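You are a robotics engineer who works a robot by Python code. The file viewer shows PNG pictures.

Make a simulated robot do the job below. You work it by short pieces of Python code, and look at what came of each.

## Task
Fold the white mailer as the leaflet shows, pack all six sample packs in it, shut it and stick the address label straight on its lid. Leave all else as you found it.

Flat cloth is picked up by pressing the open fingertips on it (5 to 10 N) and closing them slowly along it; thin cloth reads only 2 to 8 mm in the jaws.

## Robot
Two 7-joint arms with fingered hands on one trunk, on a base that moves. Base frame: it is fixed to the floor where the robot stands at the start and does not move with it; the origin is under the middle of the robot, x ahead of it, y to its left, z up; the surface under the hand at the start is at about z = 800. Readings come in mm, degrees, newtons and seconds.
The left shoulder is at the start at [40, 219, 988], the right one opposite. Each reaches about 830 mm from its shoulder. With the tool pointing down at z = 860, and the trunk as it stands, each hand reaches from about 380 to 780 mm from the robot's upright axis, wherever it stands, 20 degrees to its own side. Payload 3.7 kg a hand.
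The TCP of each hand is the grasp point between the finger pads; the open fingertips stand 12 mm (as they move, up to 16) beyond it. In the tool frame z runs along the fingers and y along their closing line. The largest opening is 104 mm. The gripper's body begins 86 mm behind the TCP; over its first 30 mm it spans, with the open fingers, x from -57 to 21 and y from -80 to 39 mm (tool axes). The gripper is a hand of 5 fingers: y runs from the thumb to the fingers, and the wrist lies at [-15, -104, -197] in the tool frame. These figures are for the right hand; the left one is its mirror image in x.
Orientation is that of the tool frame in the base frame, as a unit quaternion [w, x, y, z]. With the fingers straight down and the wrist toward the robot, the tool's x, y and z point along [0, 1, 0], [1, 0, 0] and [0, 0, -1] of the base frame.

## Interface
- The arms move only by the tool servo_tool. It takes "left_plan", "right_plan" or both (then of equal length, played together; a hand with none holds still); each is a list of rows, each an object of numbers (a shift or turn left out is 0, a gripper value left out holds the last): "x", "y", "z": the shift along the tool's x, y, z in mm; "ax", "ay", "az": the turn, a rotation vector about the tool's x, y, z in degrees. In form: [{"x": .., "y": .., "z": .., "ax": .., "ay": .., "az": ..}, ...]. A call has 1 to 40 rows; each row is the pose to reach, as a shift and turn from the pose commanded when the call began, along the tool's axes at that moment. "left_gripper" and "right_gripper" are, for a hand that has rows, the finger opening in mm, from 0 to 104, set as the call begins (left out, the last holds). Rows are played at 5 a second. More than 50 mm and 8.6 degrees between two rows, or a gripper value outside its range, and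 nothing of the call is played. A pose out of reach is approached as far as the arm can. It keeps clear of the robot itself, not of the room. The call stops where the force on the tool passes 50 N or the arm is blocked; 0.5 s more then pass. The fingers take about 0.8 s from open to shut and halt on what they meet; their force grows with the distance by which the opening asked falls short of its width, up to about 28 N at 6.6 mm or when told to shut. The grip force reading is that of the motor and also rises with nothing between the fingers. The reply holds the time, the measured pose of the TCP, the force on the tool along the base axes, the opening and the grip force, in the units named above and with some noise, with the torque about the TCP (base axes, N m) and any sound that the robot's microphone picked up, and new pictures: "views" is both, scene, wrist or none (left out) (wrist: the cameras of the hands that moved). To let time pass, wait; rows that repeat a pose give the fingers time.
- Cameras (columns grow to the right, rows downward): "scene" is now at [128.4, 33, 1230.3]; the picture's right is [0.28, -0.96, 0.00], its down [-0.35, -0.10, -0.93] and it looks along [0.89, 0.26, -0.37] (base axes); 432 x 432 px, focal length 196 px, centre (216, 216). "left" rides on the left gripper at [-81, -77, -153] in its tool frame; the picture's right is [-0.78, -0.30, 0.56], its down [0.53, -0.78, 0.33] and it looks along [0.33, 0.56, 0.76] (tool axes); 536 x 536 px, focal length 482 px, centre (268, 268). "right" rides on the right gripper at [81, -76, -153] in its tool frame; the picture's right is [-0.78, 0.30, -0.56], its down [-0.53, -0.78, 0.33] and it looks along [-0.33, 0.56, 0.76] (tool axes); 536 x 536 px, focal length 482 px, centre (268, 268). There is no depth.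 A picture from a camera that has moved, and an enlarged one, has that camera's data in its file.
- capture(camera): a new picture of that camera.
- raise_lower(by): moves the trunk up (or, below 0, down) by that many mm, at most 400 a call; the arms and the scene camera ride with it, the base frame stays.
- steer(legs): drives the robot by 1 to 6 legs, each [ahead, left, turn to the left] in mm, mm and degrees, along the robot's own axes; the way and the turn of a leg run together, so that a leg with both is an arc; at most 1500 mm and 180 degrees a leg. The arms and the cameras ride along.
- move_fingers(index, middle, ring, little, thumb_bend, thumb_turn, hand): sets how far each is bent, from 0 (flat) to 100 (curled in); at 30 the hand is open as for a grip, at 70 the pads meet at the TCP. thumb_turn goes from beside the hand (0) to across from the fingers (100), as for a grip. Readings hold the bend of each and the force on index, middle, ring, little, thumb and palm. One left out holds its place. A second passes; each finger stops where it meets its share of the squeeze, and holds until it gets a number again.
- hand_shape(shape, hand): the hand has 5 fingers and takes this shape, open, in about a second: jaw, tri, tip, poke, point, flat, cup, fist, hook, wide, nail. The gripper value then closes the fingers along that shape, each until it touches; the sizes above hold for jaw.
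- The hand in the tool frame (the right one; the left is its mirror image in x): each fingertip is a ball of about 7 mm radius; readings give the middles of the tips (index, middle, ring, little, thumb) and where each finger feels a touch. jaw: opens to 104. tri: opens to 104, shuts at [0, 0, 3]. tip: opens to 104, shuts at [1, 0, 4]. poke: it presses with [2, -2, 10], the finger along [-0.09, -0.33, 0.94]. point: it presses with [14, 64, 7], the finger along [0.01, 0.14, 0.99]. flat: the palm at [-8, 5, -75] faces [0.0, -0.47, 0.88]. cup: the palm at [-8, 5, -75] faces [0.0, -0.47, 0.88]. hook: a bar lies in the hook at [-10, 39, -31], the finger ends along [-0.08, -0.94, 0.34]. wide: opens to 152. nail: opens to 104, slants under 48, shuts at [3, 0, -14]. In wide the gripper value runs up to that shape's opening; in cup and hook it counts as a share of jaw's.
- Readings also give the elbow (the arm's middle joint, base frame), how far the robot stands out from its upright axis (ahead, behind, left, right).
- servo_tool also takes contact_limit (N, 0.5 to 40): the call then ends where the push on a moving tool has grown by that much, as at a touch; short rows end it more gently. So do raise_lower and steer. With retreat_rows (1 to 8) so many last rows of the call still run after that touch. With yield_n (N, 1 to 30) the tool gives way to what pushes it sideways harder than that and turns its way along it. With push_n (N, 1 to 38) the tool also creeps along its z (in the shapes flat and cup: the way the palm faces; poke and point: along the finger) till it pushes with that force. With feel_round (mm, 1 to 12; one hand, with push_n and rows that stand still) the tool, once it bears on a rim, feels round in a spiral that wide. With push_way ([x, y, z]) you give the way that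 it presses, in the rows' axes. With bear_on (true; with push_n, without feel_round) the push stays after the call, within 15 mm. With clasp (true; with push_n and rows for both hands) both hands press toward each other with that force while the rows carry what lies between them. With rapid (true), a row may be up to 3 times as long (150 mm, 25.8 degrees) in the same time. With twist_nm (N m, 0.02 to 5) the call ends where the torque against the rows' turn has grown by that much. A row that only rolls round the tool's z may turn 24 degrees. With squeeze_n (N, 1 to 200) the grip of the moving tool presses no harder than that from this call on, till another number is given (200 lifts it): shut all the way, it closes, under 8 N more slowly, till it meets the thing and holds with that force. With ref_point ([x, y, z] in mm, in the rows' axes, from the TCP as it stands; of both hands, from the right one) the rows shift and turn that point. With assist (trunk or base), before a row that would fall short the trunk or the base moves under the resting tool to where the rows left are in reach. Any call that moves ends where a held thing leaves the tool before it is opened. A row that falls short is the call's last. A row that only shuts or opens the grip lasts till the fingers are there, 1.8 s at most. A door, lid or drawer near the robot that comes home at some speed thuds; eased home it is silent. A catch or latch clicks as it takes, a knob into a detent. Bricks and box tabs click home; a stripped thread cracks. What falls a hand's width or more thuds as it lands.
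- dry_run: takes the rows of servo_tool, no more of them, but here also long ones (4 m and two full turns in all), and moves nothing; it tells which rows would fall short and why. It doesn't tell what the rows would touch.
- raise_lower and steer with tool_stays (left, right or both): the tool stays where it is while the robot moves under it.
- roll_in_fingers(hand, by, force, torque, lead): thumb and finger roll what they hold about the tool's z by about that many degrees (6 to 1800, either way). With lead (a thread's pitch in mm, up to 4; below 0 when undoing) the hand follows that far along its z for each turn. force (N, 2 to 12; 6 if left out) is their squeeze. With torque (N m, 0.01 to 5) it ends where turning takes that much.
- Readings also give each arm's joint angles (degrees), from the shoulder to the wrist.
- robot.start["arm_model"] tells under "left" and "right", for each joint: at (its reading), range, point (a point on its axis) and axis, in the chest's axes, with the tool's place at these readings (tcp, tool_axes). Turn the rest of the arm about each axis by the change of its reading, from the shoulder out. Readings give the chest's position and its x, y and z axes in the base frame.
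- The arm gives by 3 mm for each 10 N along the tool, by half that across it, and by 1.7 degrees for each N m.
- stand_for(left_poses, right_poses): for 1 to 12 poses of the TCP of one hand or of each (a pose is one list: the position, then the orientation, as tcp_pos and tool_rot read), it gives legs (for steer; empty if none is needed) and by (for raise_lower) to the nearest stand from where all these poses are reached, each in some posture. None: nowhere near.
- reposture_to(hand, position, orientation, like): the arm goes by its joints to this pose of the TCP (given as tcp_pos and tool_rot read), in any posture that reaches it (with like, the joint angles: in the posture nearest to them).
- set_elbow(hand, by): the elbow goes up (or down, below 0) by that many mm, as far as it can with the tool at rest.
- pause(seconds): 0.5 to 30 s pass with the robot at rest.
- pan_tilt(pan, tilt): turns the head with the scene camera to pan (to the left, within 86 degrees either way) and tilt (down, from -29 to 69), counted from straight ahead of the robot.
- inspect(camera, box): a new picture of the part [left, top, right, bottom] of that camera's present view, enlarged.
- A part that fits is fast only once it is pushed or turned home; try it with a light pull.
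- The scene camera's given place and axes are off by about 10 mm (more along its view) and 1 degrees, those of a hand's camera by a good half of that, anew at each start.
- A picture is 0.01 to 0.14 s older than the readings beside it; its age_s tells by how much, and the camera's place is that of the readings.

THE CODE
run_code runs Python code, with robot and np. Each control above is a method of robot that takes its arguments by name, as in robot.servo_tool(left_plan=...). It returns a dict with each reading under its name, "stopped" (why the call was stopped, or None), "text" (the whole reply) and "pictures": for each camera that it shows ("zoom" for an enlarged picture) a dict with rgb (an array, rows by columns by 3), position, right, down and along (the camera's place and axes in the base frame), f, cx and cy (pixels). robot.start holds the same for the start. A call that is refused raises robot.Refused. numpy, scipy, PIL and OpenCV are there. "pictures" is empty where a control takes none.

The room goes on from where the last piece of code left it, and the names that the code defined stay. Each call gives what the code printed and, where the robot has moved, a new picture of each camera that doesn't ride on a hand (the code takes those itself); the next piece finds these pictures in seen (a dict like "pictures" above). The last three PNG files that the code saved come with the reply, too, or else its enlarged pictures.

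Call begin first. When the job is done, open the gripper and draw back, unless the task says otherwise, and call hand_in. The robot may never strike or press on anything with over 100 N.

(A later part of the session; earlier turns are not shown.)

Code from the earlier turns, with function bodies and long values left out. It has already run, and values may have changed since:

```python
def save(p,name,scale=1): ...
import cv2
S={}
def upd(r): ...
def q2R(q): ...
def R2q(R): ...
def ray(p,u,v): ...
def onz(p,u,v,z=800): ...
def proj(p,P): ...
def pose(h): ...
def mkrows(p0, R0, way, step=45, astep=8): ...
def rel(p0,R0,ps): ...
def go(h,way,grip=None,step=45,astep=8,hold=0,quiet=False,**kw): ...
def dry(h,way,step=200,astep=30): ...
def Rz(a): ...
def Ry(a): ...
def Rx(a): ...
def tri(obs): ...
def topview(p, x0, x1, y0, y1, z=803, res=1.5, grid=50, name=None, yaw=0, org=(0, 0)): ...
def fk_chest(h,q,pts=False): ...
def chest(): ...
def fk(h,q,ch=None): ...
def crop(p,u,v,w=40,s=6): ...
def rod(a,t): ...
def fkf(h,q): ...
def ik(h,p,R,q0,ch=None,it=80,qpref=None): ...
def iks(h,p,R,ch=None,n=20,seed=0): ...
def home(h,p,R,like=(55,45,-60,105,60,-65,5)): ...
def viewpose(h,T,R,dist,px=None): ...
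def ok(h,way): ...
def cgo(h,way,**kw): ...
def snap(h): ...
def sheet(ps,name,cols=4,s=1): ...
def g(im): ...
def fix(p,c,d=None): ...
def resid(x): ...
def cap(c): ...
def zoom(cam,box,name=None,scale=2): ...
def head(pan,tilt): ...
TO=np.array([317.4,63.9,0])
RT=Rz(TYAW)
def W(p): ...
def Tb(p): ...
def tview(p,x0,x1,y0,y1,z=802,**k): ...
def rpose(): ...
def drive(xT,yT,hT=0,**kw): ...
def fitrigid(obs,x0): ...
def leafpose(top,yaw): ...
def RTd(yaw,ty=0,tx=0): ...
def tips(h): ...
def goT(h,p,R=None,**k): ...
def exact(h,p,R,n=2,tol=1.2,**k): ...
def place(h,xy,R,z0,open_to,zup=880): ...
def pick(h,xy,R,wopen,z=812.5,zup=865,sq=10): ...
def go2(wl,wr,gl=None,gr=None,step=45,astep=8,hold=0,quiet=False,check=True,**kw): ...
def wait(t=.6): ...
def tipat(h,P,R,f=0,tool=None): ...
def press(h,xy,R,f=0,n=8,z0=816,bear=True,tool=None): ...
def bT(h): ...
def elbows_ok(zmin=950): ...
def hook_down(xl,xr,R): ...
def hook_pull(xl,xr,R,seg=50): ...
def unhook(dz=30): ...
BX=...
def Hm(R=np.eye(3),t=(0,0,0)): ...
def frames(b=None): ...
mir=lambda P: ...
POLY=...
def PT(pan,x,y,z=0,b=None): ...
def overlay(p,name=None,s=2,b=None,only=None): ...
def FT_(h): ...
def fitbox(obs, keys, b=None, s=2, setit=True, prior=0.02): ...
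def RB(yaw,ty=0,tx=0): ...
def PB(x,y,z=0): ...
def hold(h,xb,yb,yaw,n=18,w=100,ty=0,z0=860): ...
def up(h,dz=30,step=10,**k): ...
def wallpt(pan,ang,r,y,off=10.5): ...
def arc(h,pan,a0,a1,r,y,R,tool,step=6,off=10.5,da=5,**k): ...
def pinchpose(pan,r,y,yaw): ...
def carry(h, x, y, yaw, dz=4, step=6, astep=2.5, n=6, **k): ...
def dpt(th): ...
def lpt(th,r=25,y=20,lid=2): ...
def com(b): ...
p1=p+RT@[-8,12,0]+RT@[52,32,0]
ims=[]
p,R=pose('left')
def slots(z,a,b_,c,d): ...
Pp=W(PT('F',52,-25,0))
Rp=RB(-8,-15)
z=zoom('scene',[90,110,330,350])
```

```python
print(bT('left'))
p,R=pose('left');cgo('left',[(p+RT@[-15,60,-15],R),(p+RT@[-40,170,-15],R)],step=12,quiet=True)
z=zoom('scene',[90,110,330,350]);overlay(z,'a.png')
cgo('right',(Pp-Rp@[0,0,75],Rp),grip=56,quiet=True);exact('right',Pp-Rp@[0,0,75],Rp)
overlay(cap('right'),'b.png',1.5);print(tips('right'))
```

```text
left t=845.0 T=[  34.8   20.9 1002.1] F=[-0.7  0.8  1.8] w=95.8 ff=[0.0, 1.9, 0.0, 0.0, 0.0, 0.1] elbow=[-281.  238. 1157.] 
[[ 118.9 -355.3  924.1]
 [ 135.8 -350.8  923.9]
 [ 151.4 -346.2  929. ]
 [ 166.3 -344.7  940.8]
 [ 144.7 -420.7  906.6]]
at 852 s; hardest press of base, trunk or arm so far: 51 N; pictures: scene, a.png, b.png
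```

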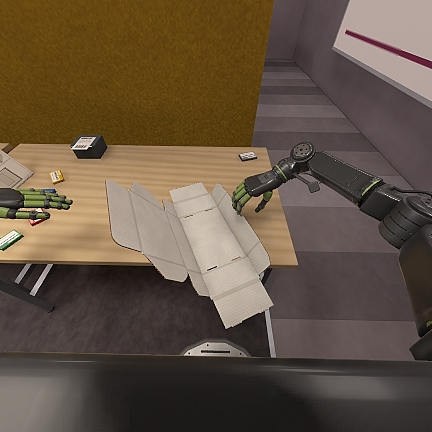

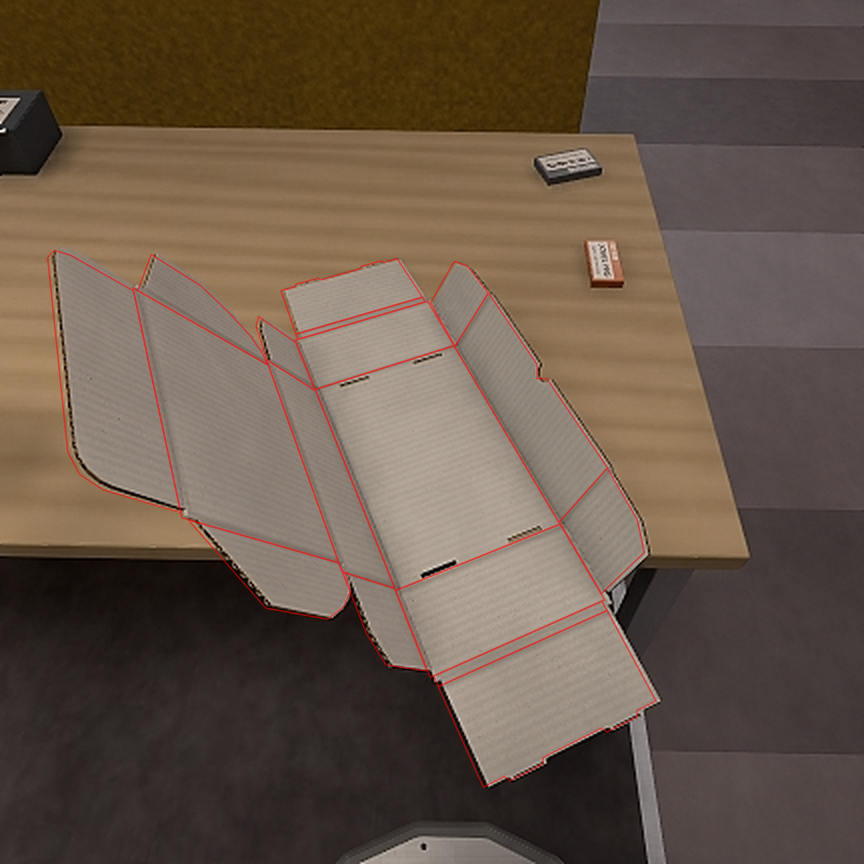

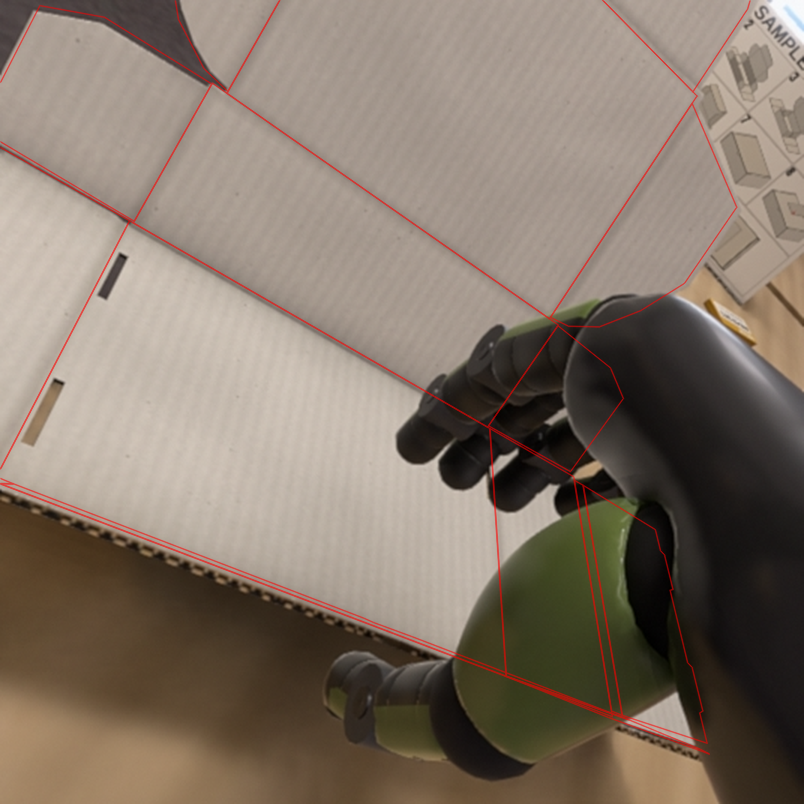

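```python
BX['F']=57;Pp=W(PT('F',52,-25,0))
go('right',(Pp,Rp),step=8,contact_limit=3);exact('right',Pp,Rp)
go('right',(Pp,Rp),grip=0,hold=10,squeeze_n=22);wait(.6);print(bT('right'))
z=zoom('scene',[90,110,330,350]);a=overlay(z,s=1.7)
carry('right',170,-230,88,dz=2)
z=zoom('scene',[90,110,330,350]);sheet([a,overlay(z,s=1.7)],'a.png');save(z,'b.png',2)
```

```text
right t=855.6 T=[ 130.8 -373.   846.6] F=[ 0.  -0.2  0.3] w=55.6 ff=[0.0, 0.0, 0.1, 0.1, 0.1, 0.1] elbow=[ -72. -635. 1081.] 
right t=859.8 T=[ 129.4 -371.   847.4] F=[1.  0.6 1.2] w=0.0 ff=[12.8, 3.8, 2.5, 1.2, 19.6, 0.0] elbow=[ -72. -633. 1081.] 
right t=860.4 T=[ 129.7 -370.6  847.8] F=[0.2 0.9 2.8] w=0.0 ff=[15.3, 3.5, 1.8, 1.0, 20.0, 0.1] elbow=[ -72. -633. 1081.] 
right t=863.3 T=[ 140.3 -338.   849.1] F=[ 0.  -0.1  0.7] w=0.0 ff=[12.9, 2.8, 2.4, 2.1, 19.9, 0.0] elbow=[ -94. -673. 1085.]
at 863 s; hardest press of base, trunk or arm so far: 51 N; pictures: scene, a.png, b.png
```

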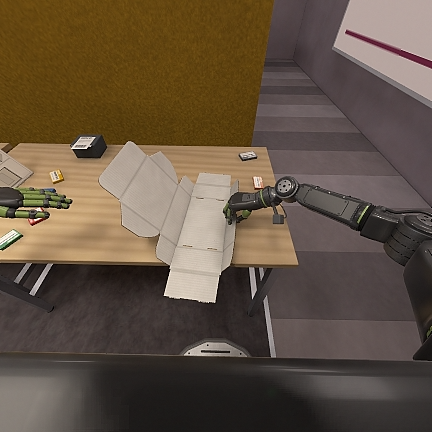

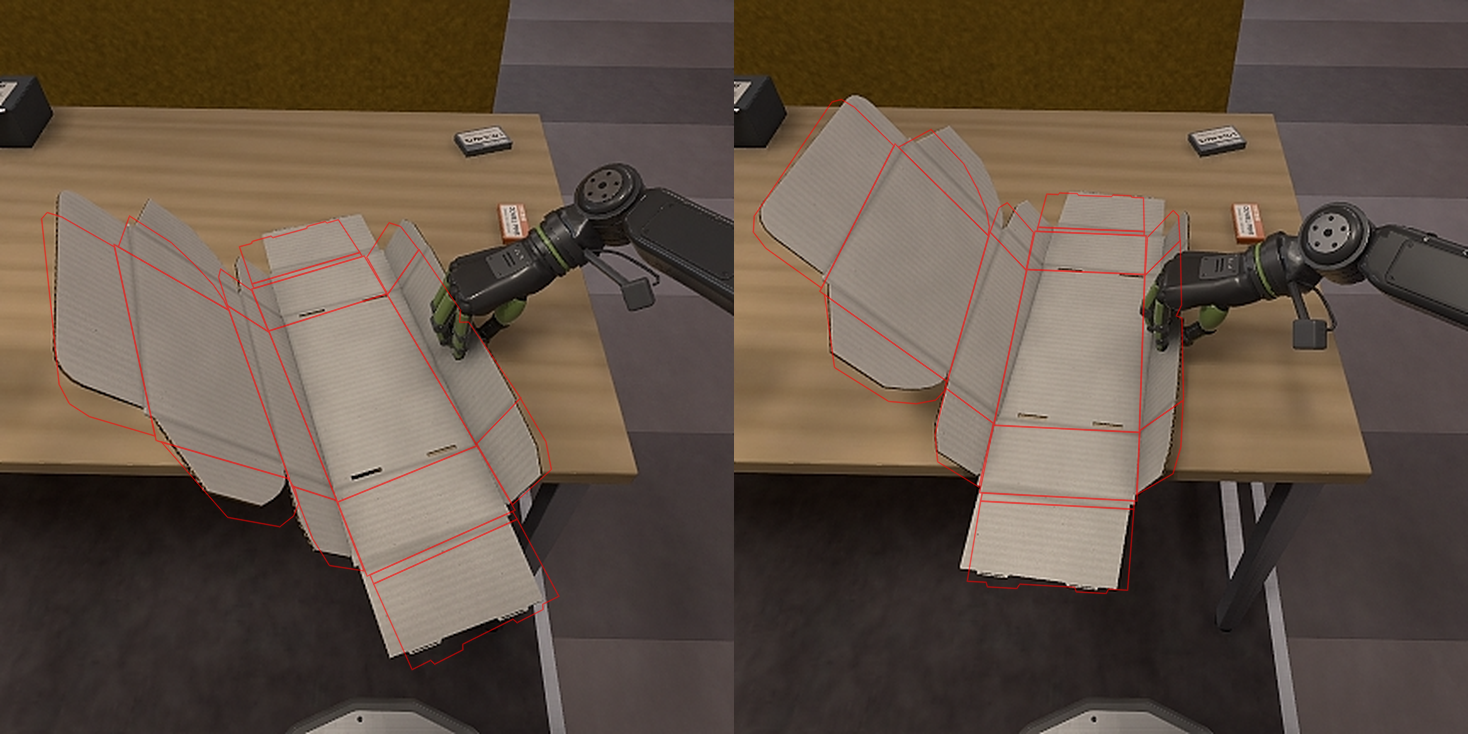

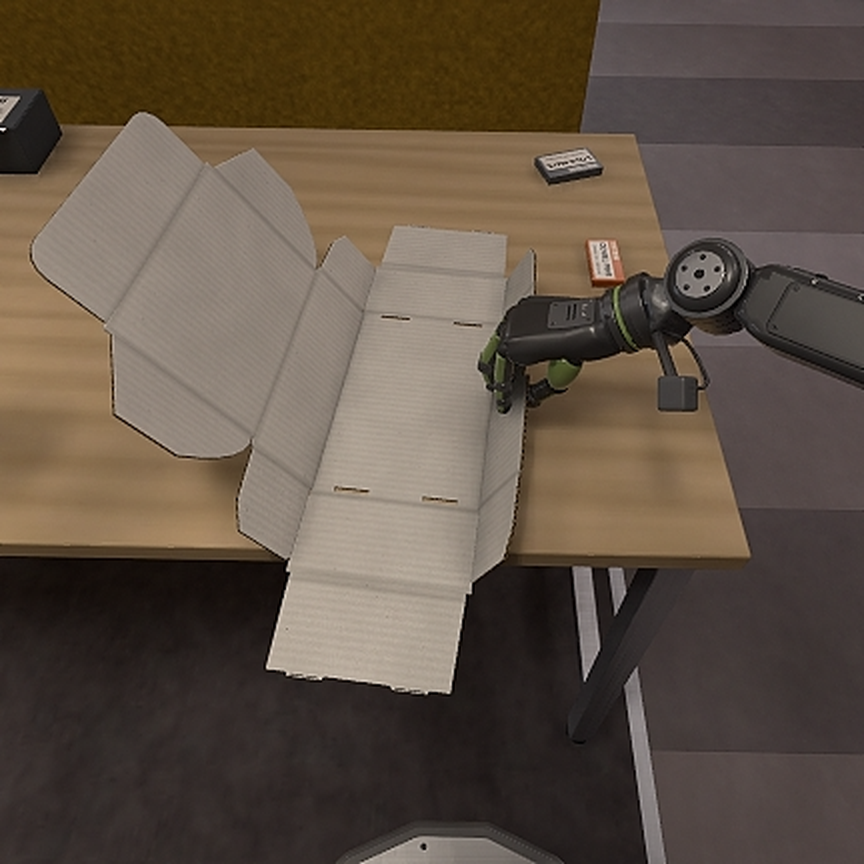

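```python
drive(-380,-130)
p,R=pose('right');go('right',(p,R),grip=50,hold=8,quiet=True);go('right',(p-R@[0,0,75],R),step=10,quiet=True)
cgo('right',(W([120,-330,980]),RTd(70,0)),quiet=True)
drive(-350,-80)
upd(robot.hand_shape(shape='flat',hand='right'));wait(.6)
z=zoom('scene',[100,100,330,330],'a.png');print(tips('left')[1],tips('right')[1])
```

```text
robot T [-379.6 -126. ] -0.3 None [589.0, 327.0, 632.0, 448.0]
robot T [-350.   -86.3] 0.0 None [568.0, 329.0, 634.0, 533.0]
[ 106.8  325.4 1006.8] [ 196.8 -185.6  999.6]
at 875 s; hardest press of base, trunk or arm so far: 51 N; pictures: scene, a.png
```

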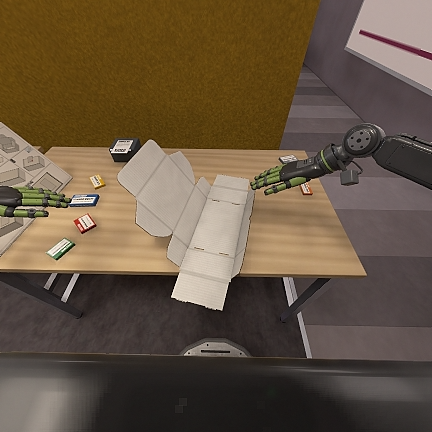

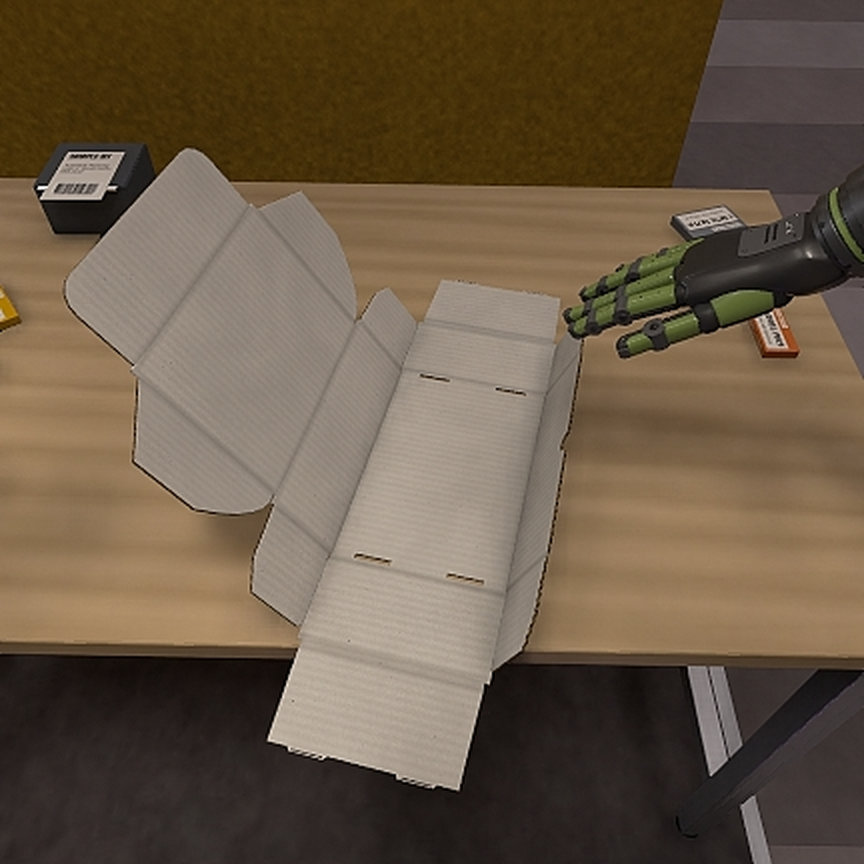

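```python
fitbox(slots(z,(373,558),(465,579),(434,377),(511,391))+[(z,'iR',79,76,441,280),(z,'iR',79,-76,560,297),(z,'iL',79,76,460,790),(z,'iL',79,-76,267,741),(z,'eFL',77,64,522,652),(z,'F',79.5,-122,546,557),(z,'lid',158,114,131,368),(z,'lid',158,-114,248,202),(z,'dR',72,127,302,192),(z,'eBL',77,-64,251,592),(z,'dL',72,-127,133,461),(z,'lid',0,114,273,500)],['x','y','yaw','F','B','lid','dL'],b=dict(BX,y=-80,yaw=78))
RFl=RTd(-88,-8);RFr=RTd(76,-4)
TM=np.array(S['right_fingertips'][1]);TML=np.array(S['left_fingertips'][1])
def pB(a,r=58,y=0,off=9.): return tipat('left',wallpt('B',a,r,y,off),RFl,tool=TML)
def pF(a,r=55,y=0,off=9.): return tipat('right',wallpt('F',a,r,y,off),RFr,tool=TM)
Pl=wallpt('B',45,58,0);Pr=wallpt('F',45,55,0);print(Pl,Pr)
wl=[tipat('left',[Pl[0],260,900],RFl,tool=TML),tipat('left',[Pl[0],200,Pl[2]],RFl,tool=TML),tipat('left',Pl,RFl,tool=TML)]
print([ik('left',*w,S['left_joint angles']) for w in wl],[Tb(w[0]+w[1]@[15,-104,-197]) for w in wl])
cgo('left',wl,step=20,contact_limit=3)
cgo('right',[tipat('right',Pr+[-10,-60,60],RFr,tool=TM),tipat('right',Pr+[-5,-30,0],RFr,tool=TM),tipat('right',Pr,RFr,tool=TM)],step=20,contact_limit=3)
z=zoom('scene',[100,100,330,330]);overlay(z,'a.png')
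```

```text
{'x': 190.1, 'y': -88.7, 'yaw': 77.3, 'F': 69.5, 'B': 54.0, 'lid': 0.7, 'dL': 15.7} res mm [1.9 1.9 1.5 2.  1.4 1.  1.5 0.4 2.8 2.7 3.2 4.8 2.4 2.4 1.5 4. ]
[218.8  38.5 836.1] [ 161.9 -213.9  834. ]
[(array([  75.9,   34.5,  -41.9,    2. ,   86.5, -103.3, -121.3]), np.float64(46.22508100664315), 3.552713678800501e-15, array([ 301.8,  369.7, 1132.7])), (array([  68.8,   28.8,  -41.6,    2. ,   90.4,  -95.2, -121.5]), np.float64(28.40180460938283), 0.0, array([ 305.2,  341.6, 1094.8])), (array([ 53.5,  30.5, -45.6,  45.9,  97.6, -80.4, -89.3]), np.float64(2.4315084690021383e-13), 34.62183465646987, array([ 269.2,  352.7, 1027.9]))] [array([ 215.3,  492.8, 1047.3]), array([215.3, 432.8, 983.4]), array([215.3, 271.3, 983.4])]
NO: left hand would fall short: row 2, 3, 4 (row 2: the arm is stretched; short by 35.0 mm and 6.0 degrees; another posture of the arm reaches the last pose; with assist the robot looks for a place from which the rows are in reach)
Traceback (most recent call last):
  File "code89", line 10, in <module>
    cgo('left',wl,step=20,contact_limit=3)
    ~~~^^^^^^^^^^^^^^^^^^^^^^^^^^^^^^^^^^^
  File "code15", line 17, in cgo
    raise RuntimeError('not reachable')
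RuntimeError: not reachable
at 875 s; hardest press of base, trunk or arm so far: 51 N; pictures: scene
```

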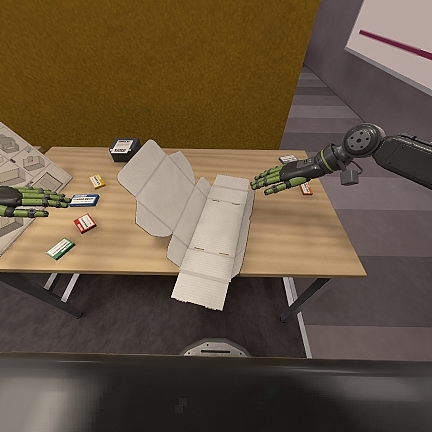

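```python
drive(-310,-75)
wl=[tipat('left',[130,240,880],RFl,tool=TML),tipat('left',[170,130,Pl[2]+5],RFl,tool=TML),tipat('left',Pl+[0,25,0],RFl,tool=TML),tipat('left',Pl,RFl,tool=TML)]
cgo('left',wl,step=20,contact_limit=3)
cgo('right',[tipat('right',Pr+[-10,-60,90],RFr,tool=TM),tipat('right',Pr+[-5,-30,0],RFr,tool=TM),tipat('right',Pr,RFr,tool=TM)],step=20,contact_limit=3)
z=zoom('scene',[100,100,340,340]);overlay(z,'a.png');print(tips('left')[1],tips('right')[1])
```

```text
robot T [-309.1  -72.1] -0.1 None [589.0, 329.0, 633.0, 534.0]
left t=892.4 T=[205.3 138.5 803.2] F=[ 1.  -0.5  0.5] w=95.8 ff=[0.0, 0.0, 0.1, 0.0, 0.0, 0.0] elbow=[ -66.  346. 1040.] 
right t=904.6 T=[ 125.9 -312.2  810.3] F=[ 0.1 -0.6 -0.7] w=96.1 ff=[0.1, 0.0, 0.0, 0.0, 0.0, 0.1] elbow=[-120. -565. 1124.] 
[219.   36.1 836.2] [ 162.9 -215.1  834.4]
at 905 s; hardest press of base, trunk or arm so far: 51 N; pictures: scene, a.png
```

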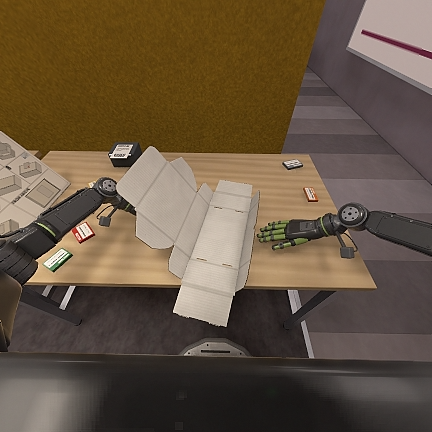

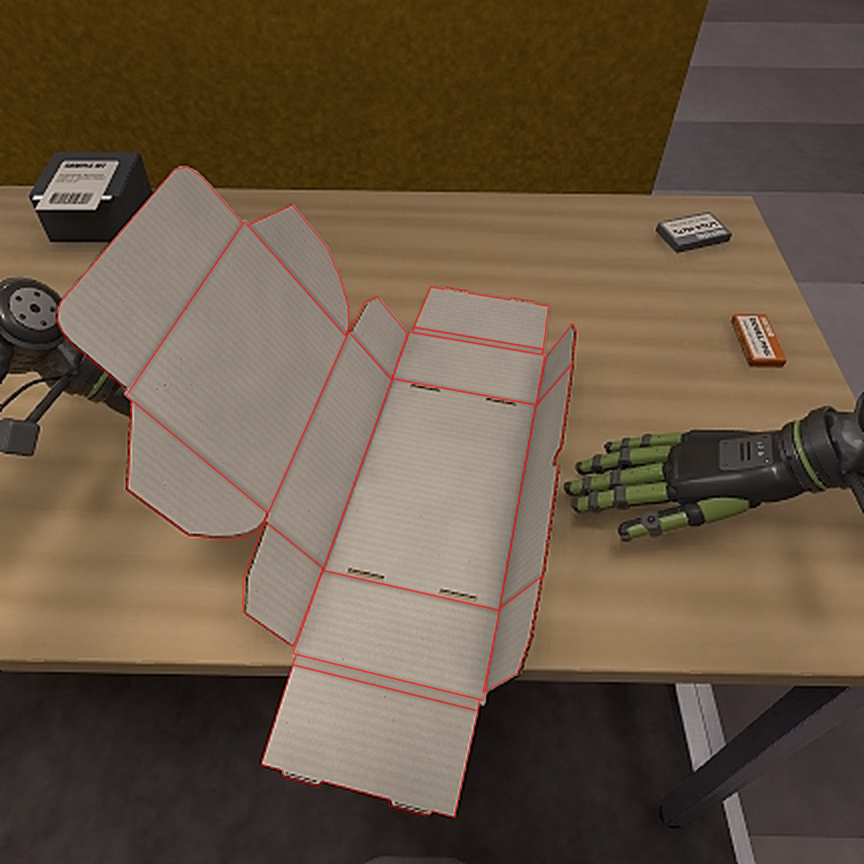

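```python
def squeeze(path,step=5):
    return go2([pB(a,55,-8) for a,b_ in path],[pF(b_,55,8) for a,b_ in path],step=step,quiet=True)
ims=[]
squeeze([(53,68)]);last=(53,68)
for tg in[(80,95),(102,110)]:
    squeeze([tuple(np.array(last)+(np.array(tg)-last)*k) for k in np.linspace(0,1,6)[1:]]);last=tg;wait(.6)
    print(tg,FT_('left'),S['left_finger forces'],FT_('right'),S['right_finger forces'],tips('left')[1],tips('right')[1])
    z=zoom('scene',[100,100,340,340]);ims.append(overlay(z,b=dict(BX,B=tg[0],F=tg[1]),s=1.7))
sheet(ims,'a.png')
```

```text
(80, 95) [ 0.6  1.5 -0.2] [0.0, 2.0, 0.0, 0.0, 0.0, 0.0] [-0.1 -1.4 -0.7] [0.0, 1.8, 0.1, 0.1, 0.0, 0.0] [219.1   6.5 856.4] [ 178.  -177.2  855.4]
(102, 110) [ 1.3  2.4 -0.3] [0.0, 2.6, 0.1, 0.1, 0.0, 0.0] [-0.1 -2.6  2. ] [0.1, 4.0, 0.0, 0.0, 0.1, 0.0] [217.9 -11.2 861. ] [ 181.3 -154.8  866.8]
at 911 s; hardest press of base, trunk or arm so far: 51 N; pictures: scene, a.png
```

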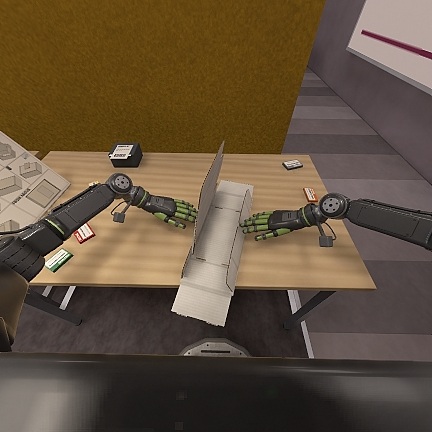

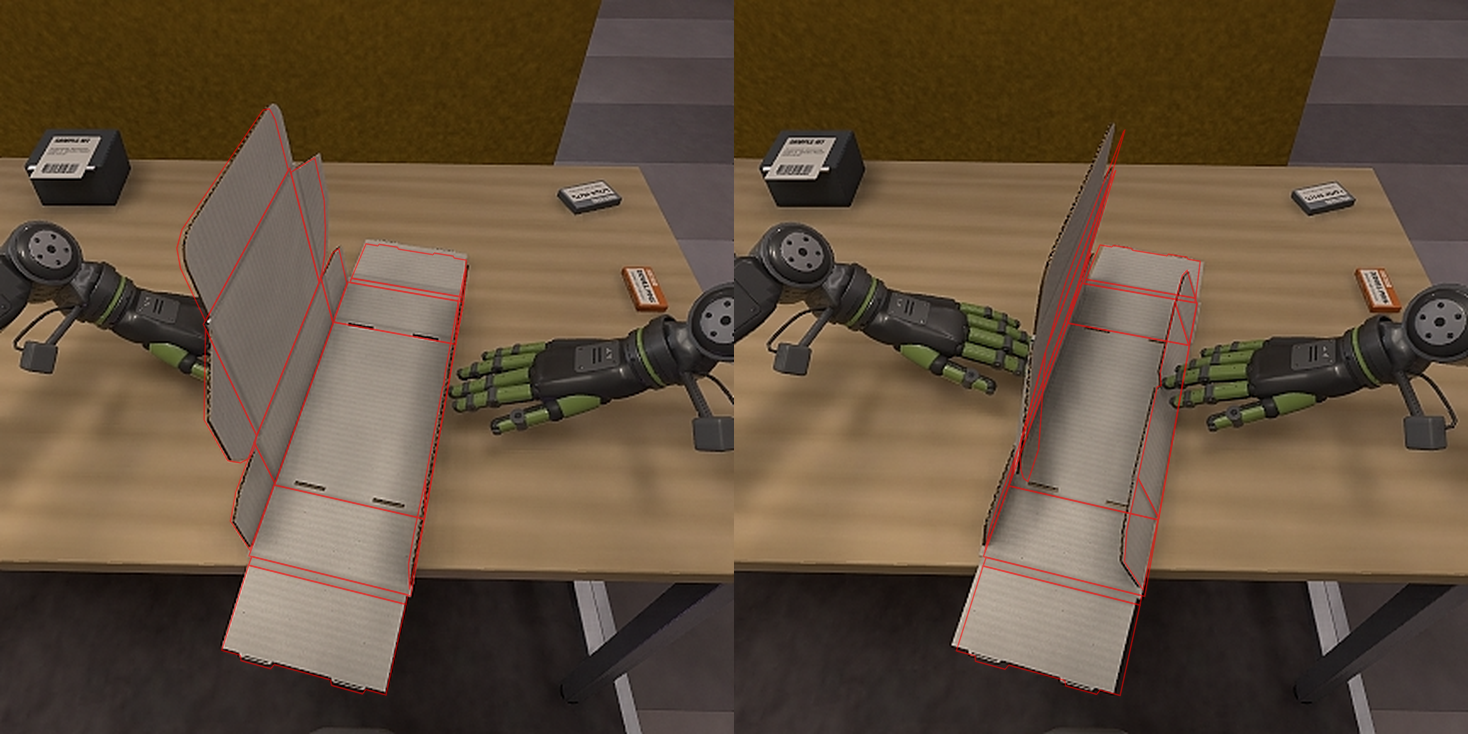

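```python
def squeeze(path,step=5):
    return go2([pB(a,52,-8) for a,b_ in path],[pF(b_,50,8) for a,b_ in path],step=step,quiet=True)
tg=(127,123)
squeeze([tuple(np.array(last)+(np.array(tg)-last)*k) for k in np.linspace(0,1,6)[1:]]);wait(2)
print(tg,FT_('left'),S['left_finger forces'],FT_('right'),S['right_finger forces'],tips('left')[1],tips('right')[1])
z=zoom('scene',[100,100,340,340]);a=overlay(z,b=dict(BX,B=127,F=127),s=1.7)
squeeze([(115,112),(102,100),(90,90),(78,78),(65,65)],step=6);wait(1.5)
z=zoom('scene',[100,100,340,340]);sheet([a,overlay(z,b=dict(BX,B=90,F=90),s=1.7)],'a.png');save(z,'b.png',2)
```

```text
(127, 123) [0.6 2.8 0.7] [0.0, 3.0, 0.1, 0.0, 0.0, 0.0] [-0.9 -3.3  0.6] [0.0, 3.6, 0.0, 0.0, 0.0, 0.0] [213.1 -35.9 851.6] [ 182.8 -153.   847.5]
at 919 s; hardest press of base, trunk or arm so far: 51 N; pictures: scene, a.png, b.png
```

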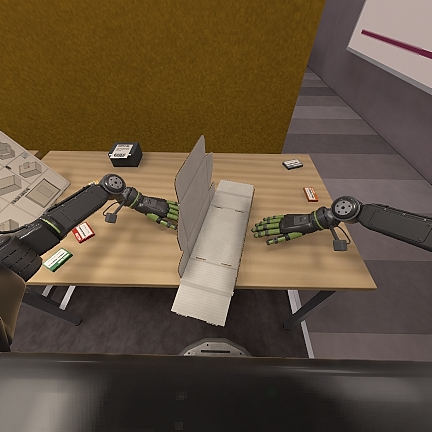

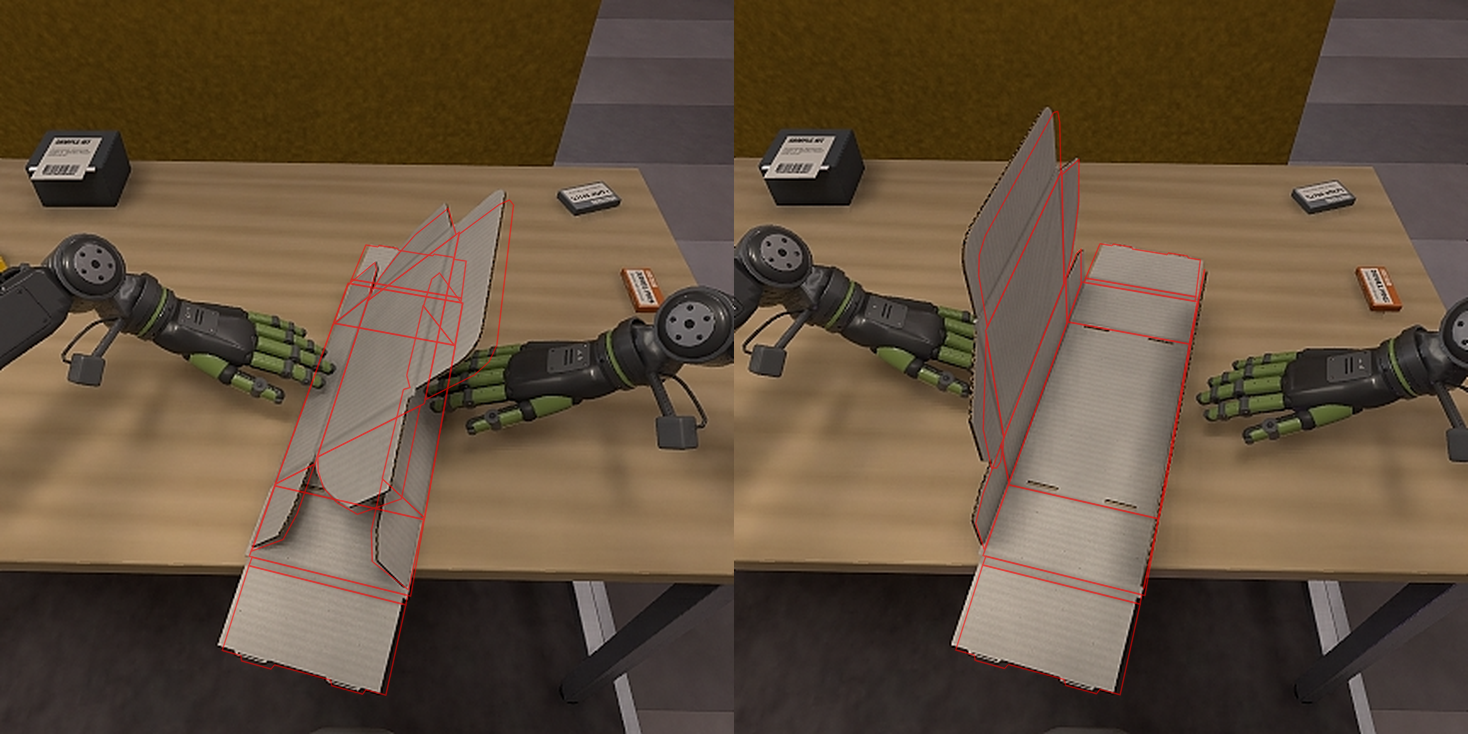

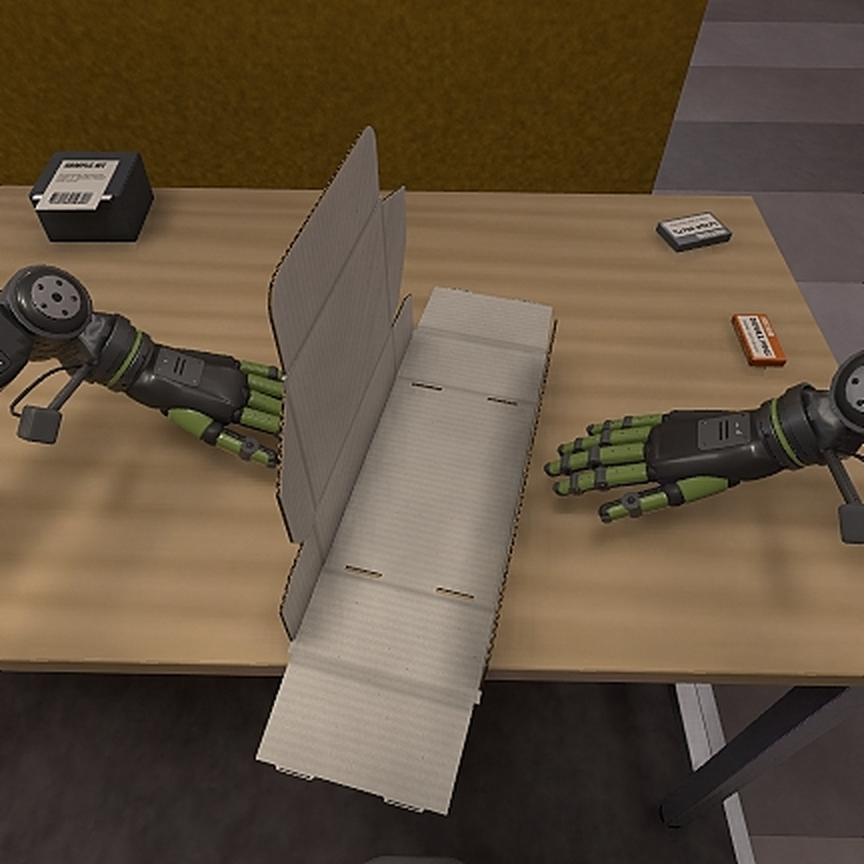

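```python
Z1=z
fitbox(slots(z,(363,571),(455,593),(427,386),(502,401))+[(z,'iR',79,76,434,287),(z,'iR',79,-76,552,306),(z,'iL',79,76,447,814),(z,'iL',79,-76,257,759),(z,'eBL',77,-2,291,640),(z,'eBL',77,-64,280,612),(z,'eBR',77,64,411,294),(z,'dR',72,127,402,187),(z,'lid',158,-114,382,201),(z,'eFR',77,-64,556,321),(z,'lid',0,114,316,511)],['x','y','yaw','F','B','lid'],b=dict(BX,B=88,F=90))
z2=zoom('scene',[200,200,280,310]);overlay(z2,'a.png')
pl=cap('left');pr=cap('right');sheet([overlay(pl,s=1.4),overlay(pr,s=1.4)],'b.png')
```

```text
{'x': 191.6, 'y': -88.3, 'yaw': 76.4, 'F': 89.4, 'B': 89.9, 'lid': -1.4} res mm [1.9 1.9 0.9 1.3 1.3 0.4 0.9 1.1 2.3 0.8 2.2 2.1 2.6 4.  0.6]
at 919 s; hardest press of base, trunk or arm so far: 51 N; pictures: a.png, b.png
```

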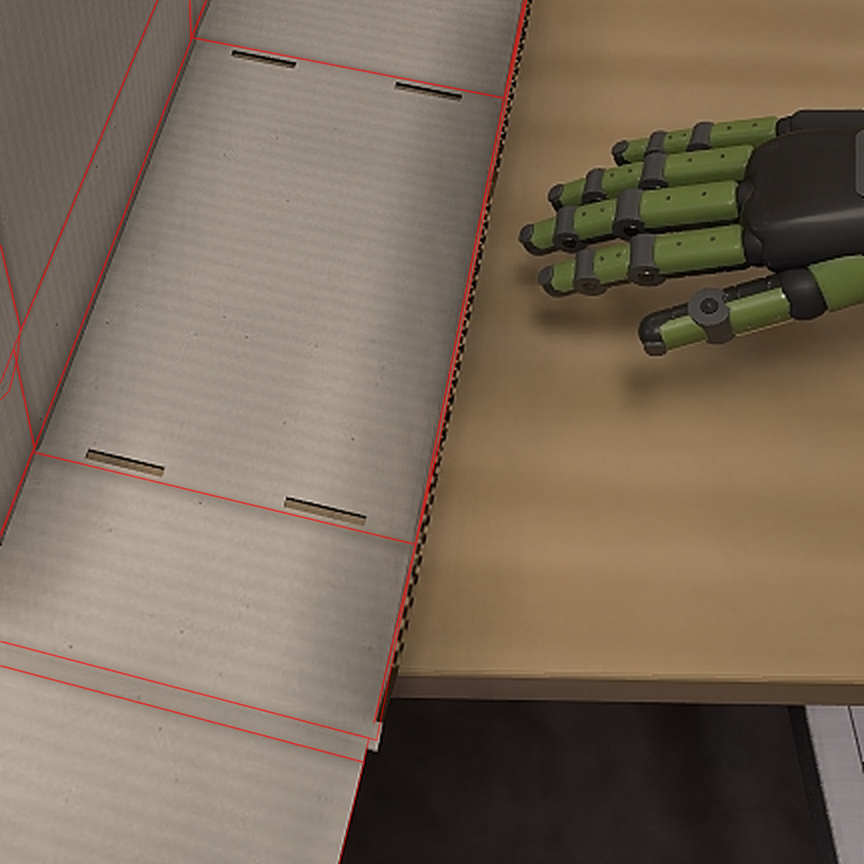

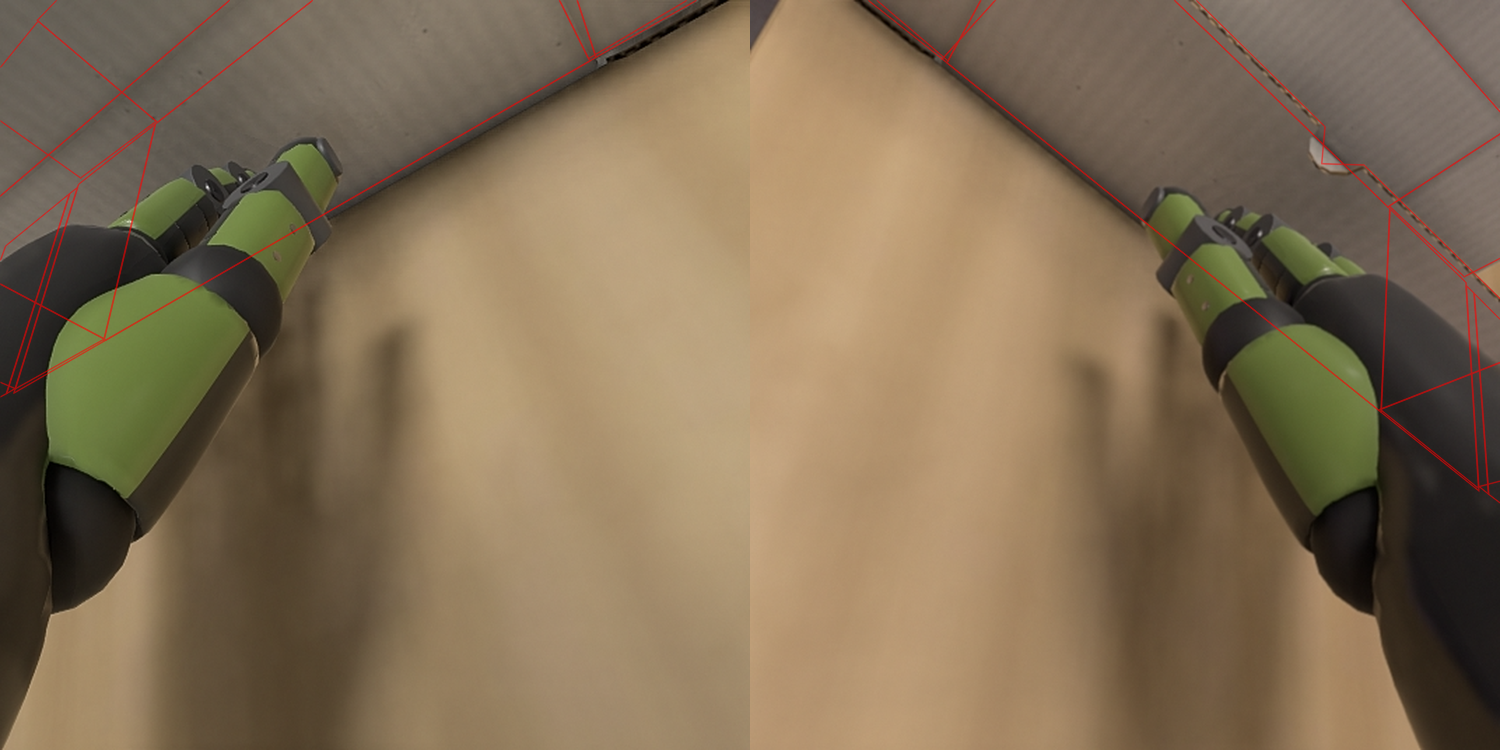

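```python
BX.update(F=89.5,B=89.5,lid=-1)
p,R=pose('left');cgo('left',[(p+RT@[-15,70,15],R),(W([90,290,1000]),RTd(-50))],step=25,quiet=True)
p,R=pose('right');cgo('right',[(p+RT@[-10,-45,20],R),(W([110,-320,980]),RTd(70))],step=25,quiet=True)
upd(robot.hand_shape(shape='jaw',hand='right'))
def pinchpose(pan,r,y,yaw,ty=0): return (W(PT(pan,r,y,-.5)),RB(yaw,ty))
Pp,Rp=pinchpose('F',45,-25,0)
cgo('right',(Pp+[0,0,70],Rp),grip=45,quiet=True);exact('right',Pp+[0,0,70],Rp)
go('right',(Pp,Rp),step=10,contact_limit=4,quiet=True);exact('right',Pp,Rp)
go('right',(Pp,Rp),grip=0,hold=10,squeeze_n=22);wait(.6)
z=zoom('scene',[100,100,340,340]);a=overlay(z,s=1.7)
carry('right',225,-60,35,dz=2)
carry('right',230,-60,-2,dz=0)
z=zoom('scene',[100,100,340,340]);sheet([a,overlay(z,s=1.7)],'a.png')
```

```text
right t=936.3 T=[ 148.7 -162.2  847.2] F=[ 1.2 -0.7 -0.4] w=0.1 ff=[14.8, 3.5, 1.7, 0.1, 19.7, 0.0] elbow=[ -33. -492. 1127.] 
right t=941.0 T=[143.7 -87.4 848.1] F=[-0.2 -0.2 -0.2] w=0.1 ff=[12.5, 3.8, 3.1, 0.0, 19.5, 0.0] elbow=[  -7. -444. 1097.] 
right t=945.0 T=[147.7 -30.8 849.6] F=[ 0.3  0.6 -0.4] w=0.1 ff=[12.6, 4.7, 1.9, 0.0, 19.4, 0.0] elbow=[  15. -341. 1059.]
at 945 s; hardest press of base, trunk or arm so far: 51 N; pictures: scene, a.png
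```

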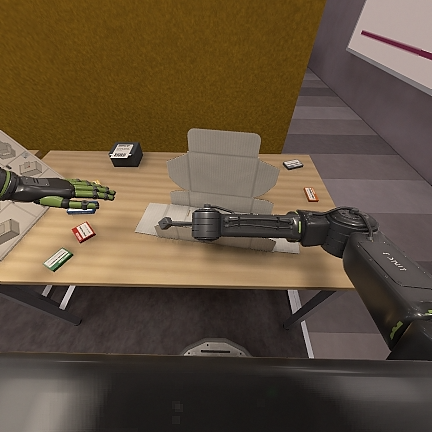

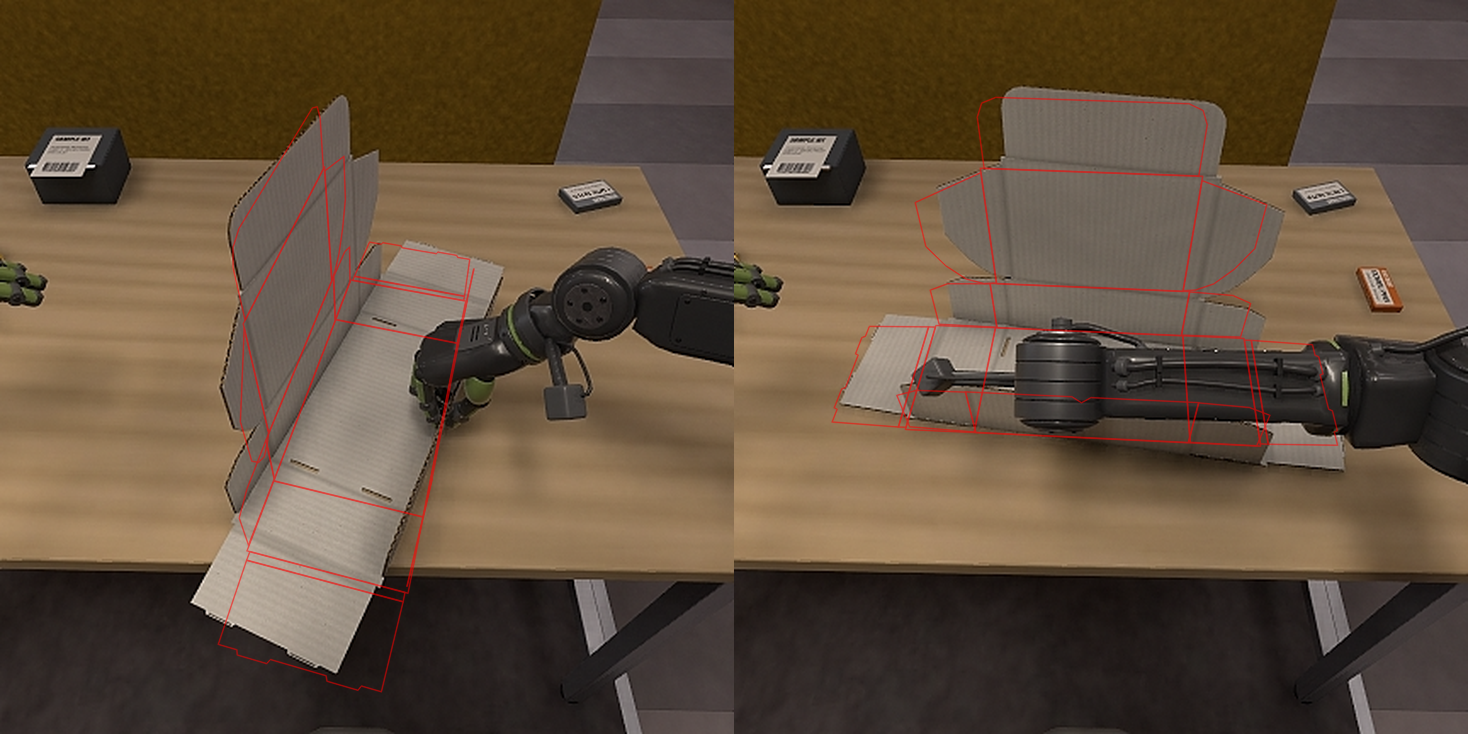

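```python
BX.update(x=228,y=-71,yaw=-9)
carry('right',215,-60,3,dz=-1)
p,R=pose('right');go('right',(p,R),grip=45,hold=8,quiet=True);up('right',80,step=15)
cgo('right',(W([120,-330,1020]),RTd(50)),quiet=True)
z=zoom('scene',[100,100,340,340],'a.png')
```

```text
right t=946.7 T=[129.1 -40.1 849.9] F=[ 0.7 -0.4  0.1] w=0.1 ff=[14.6, 4.4, 1.0, 0.0, 20.1, 0.0] elbow=[  11. -367. 1066.]
at 953 s; hardest press of base, trunk or arm so far: 51 N; pictures: scene, a.png
```

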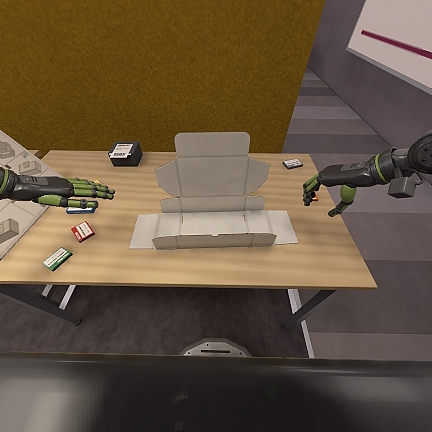

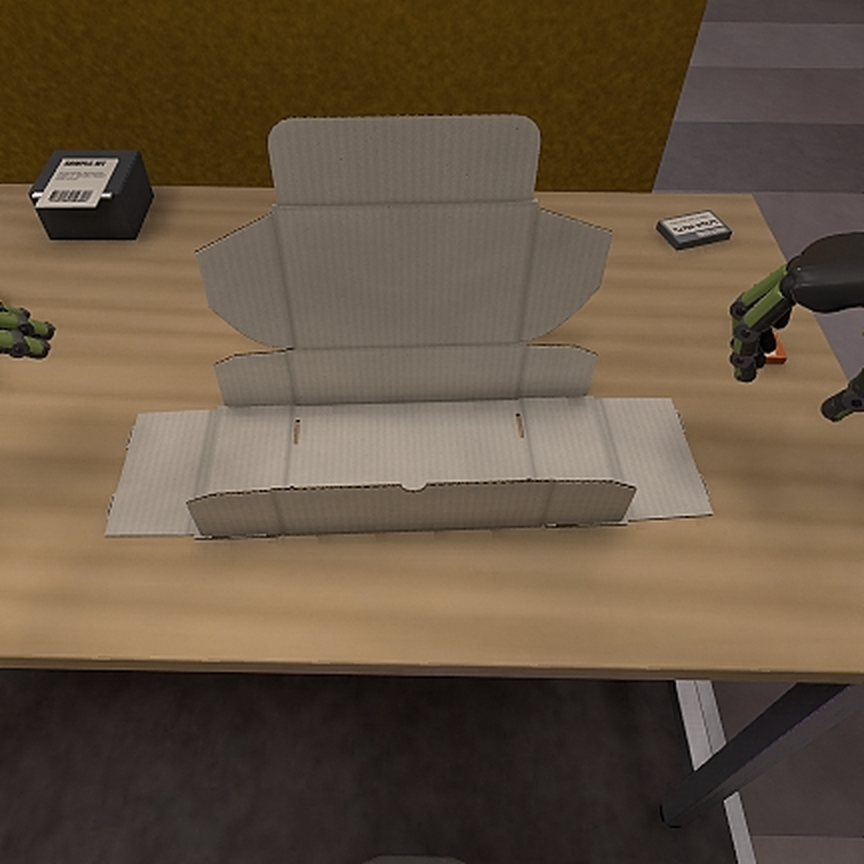

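```python
fitbox(slots(z,(297,432),None,(520,426),None)+[(z,'iR',79,76,669,398),(z,'iR',79,-76,712,515),(z,'iL',79,76,105,535),(z,'iL',79,-76,138,412),(z,'eBL',77,-64,215,361),(z,'eBR',77,64,598,354),(z,'dR',72,127,612,233),(z,'dL',72,-127,195,252),(z,'lid',158,-114,534,202),(z,'lid',158,114,278,206),(z,'eFR',77,-64,636,488),(z,'eFL',77,64,187,502),(z,'F',0,-122,281,535),(z,'F',0,122,547,527)],['x','y','yaw','F','B','lid','dL'])
def handsph(h,ft=None):
    ft=np.array(S[h+'_fingertips'] if ft is None else ft,float);m=np.array([1 if h=='right' else -1,1,1.]);ft=ft*m;out=[]
    MCP=np.array([[9,22,-72],[-10,24,-72],[-28,22,-75],[-45,16,-80.]]);L=[89,98,93,77]
    for i in range(4):
        a,t=MCP[i],ft[i];c=t-a;d=np.linalg.norm(c);bul=np.sqrt(max(L[i]**2-d**2,0)*3/16)*.95
        n=np.array([0,c[2],-c[1]]);n/=np.linalg.norm(n)
        for s_ in(0,.2,.4,.6,.8,1): out.append(('f%d'%i+('tip' if s_==1 else ''),a+c*s_+n*bul*4*s_*(1-s_),7 if s_==1 else 9.5))
    a=np.array([2,-52,-105.]);t=ft[4];c=t-a;d=np.linalg.norm(c);bul=np.sqrt(max(112**2-d**2,0)*3/16)*.9
    ref_=np.array([-12,10,-60.])-a;n=-(ref_-c*(ref_@c)/d**2);n/=np.linalg.norm(n)
    for s_,r_ in((0,22),(.2,20),(.4,15),(.6,11),(.8,10),(1,7.5)): out.append(('th'+('tip' if s_==1 else ''),a+c*s_+n*bul*4*s_*(1-s_),r_))
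    for x in(5,-17,-40):
        for s_ in(0,.33,.66,1): out.append(('palm',np.array([x,-48+60*s_,-122+44*s_]),18))
    out+=[('wrist',np.array([-15,-71,-153.]),38),('wrist',np.array([-15,-104,-197.]),52),('cam',np.array([86,-84,-165.]),27),('cam',np.array([50,-78,-158.]),12)]
    return [o[0] for o in out],np.array([o[1] for o in out])*m,np.array([o[2] for o in out])
from matplotlib.path import Path as MPath
def pdist(P,X):
    P=np.array(P,float);A=P;B=np.roll(P,-1,0);D=B-A;t=np.clip((((X[:,None,:2]-A)*D).sum(2))/(D*D).sum(1),0,1)
    e=np.linalg.norm(X[:,None,:2]-(A+t[...,None]*D),axis=2).min(1)
    ins=np.array([cv2.pointPolygonTest(P.astype(np.float32),(float(x[0]),float(x[1])),False)>=0 for x in X]);e[ins]=0
    return np.hypot(e,X[:,2]+1.5)-1.5
def clear(h,ps,b=None,ft=None,lim=12,skip=(),pr=True):
    if isinstance(ps,tuple): ps=[ps]
    nm,C,rad=handsph(h,ft);F=frames(b);res={}
    for j,(p,R) in enumerate([q[:2] for q in ps]):
        X=(RT.T@((C@R.T+p)-TO).T).T
        for k,P in list(POLY.items())+[('table',None)]:
            if k in skip: continue
            if P is None: d=np.where(X[:,0]>-rad,X[:,2]-799.5-rad,99)
            else:
                Fi=np.linalg.inv(F[k]);d=pdist(P,X@Fi[:3,:3].T+Fi[:3,3])-rad
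            for i in np.where(d<lim)[0]:
                key=(nm[i],k)
                if key not in res or d[i]<res[key][0]: res[key]=(round(float(d[i])),j)
    if pr: print(h,'clear:',{f'{a}-{k}':v for (a,k),v in sorted(res.items(),key=lambda kv:kv[1])})
    return res
def pathposes(h,way,step=15):
    if isinstance(way,tuple): way=[way]
    return mkrows(*pose(h),way,step,5)
def drawhand(p,h,im,s=2):
    nm,C,rad=handsph(h);tp,R=pose(h)
    for c,r_ in zip(C,rad):
        X=tp+R@c;d=(X-p['position'])@p['along']
        if d>30: cv2.circle(im,tuple((proj(p,X)*s).astype(int).tolist()),int(r_*p['f']/d*s),(0,255,255),1)
    return im
ph=cap('scene');z2=zoom('scene',[280,120,432,272]);z3=zoom('scene',[0,130,130,260])
sheet([drawhand(z2,'right',overlay(z2,s=1.7),1.7),drawhand(z3,'left',overlay(z3,s=1.7),1.7)],'b.png');overlay(z,'a.png')
```

```text
{'x': 210.0, 'y': -58.9, 'yaw': 3.2, 'F': 87.3, 'B': 86.6, 'lid': -1.5, 'dL': 16.3} res mm [0.7 0.5 2.2 1.4 0.4 1.9 1.8 1.2 1.3 0.3 2.8 4.3 1.7 1.9 3.5 6.3]
Traceback (most recent call last):
  File "code96", line 17, in <module>
    from matplotlib.path import Path as MPath
ModuleNotFoundError: No module named 'matplotlib'
at 953 s; hardest press of base, trunk or arm so far: 51 N; pictures: none, as the robot has not moved
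```

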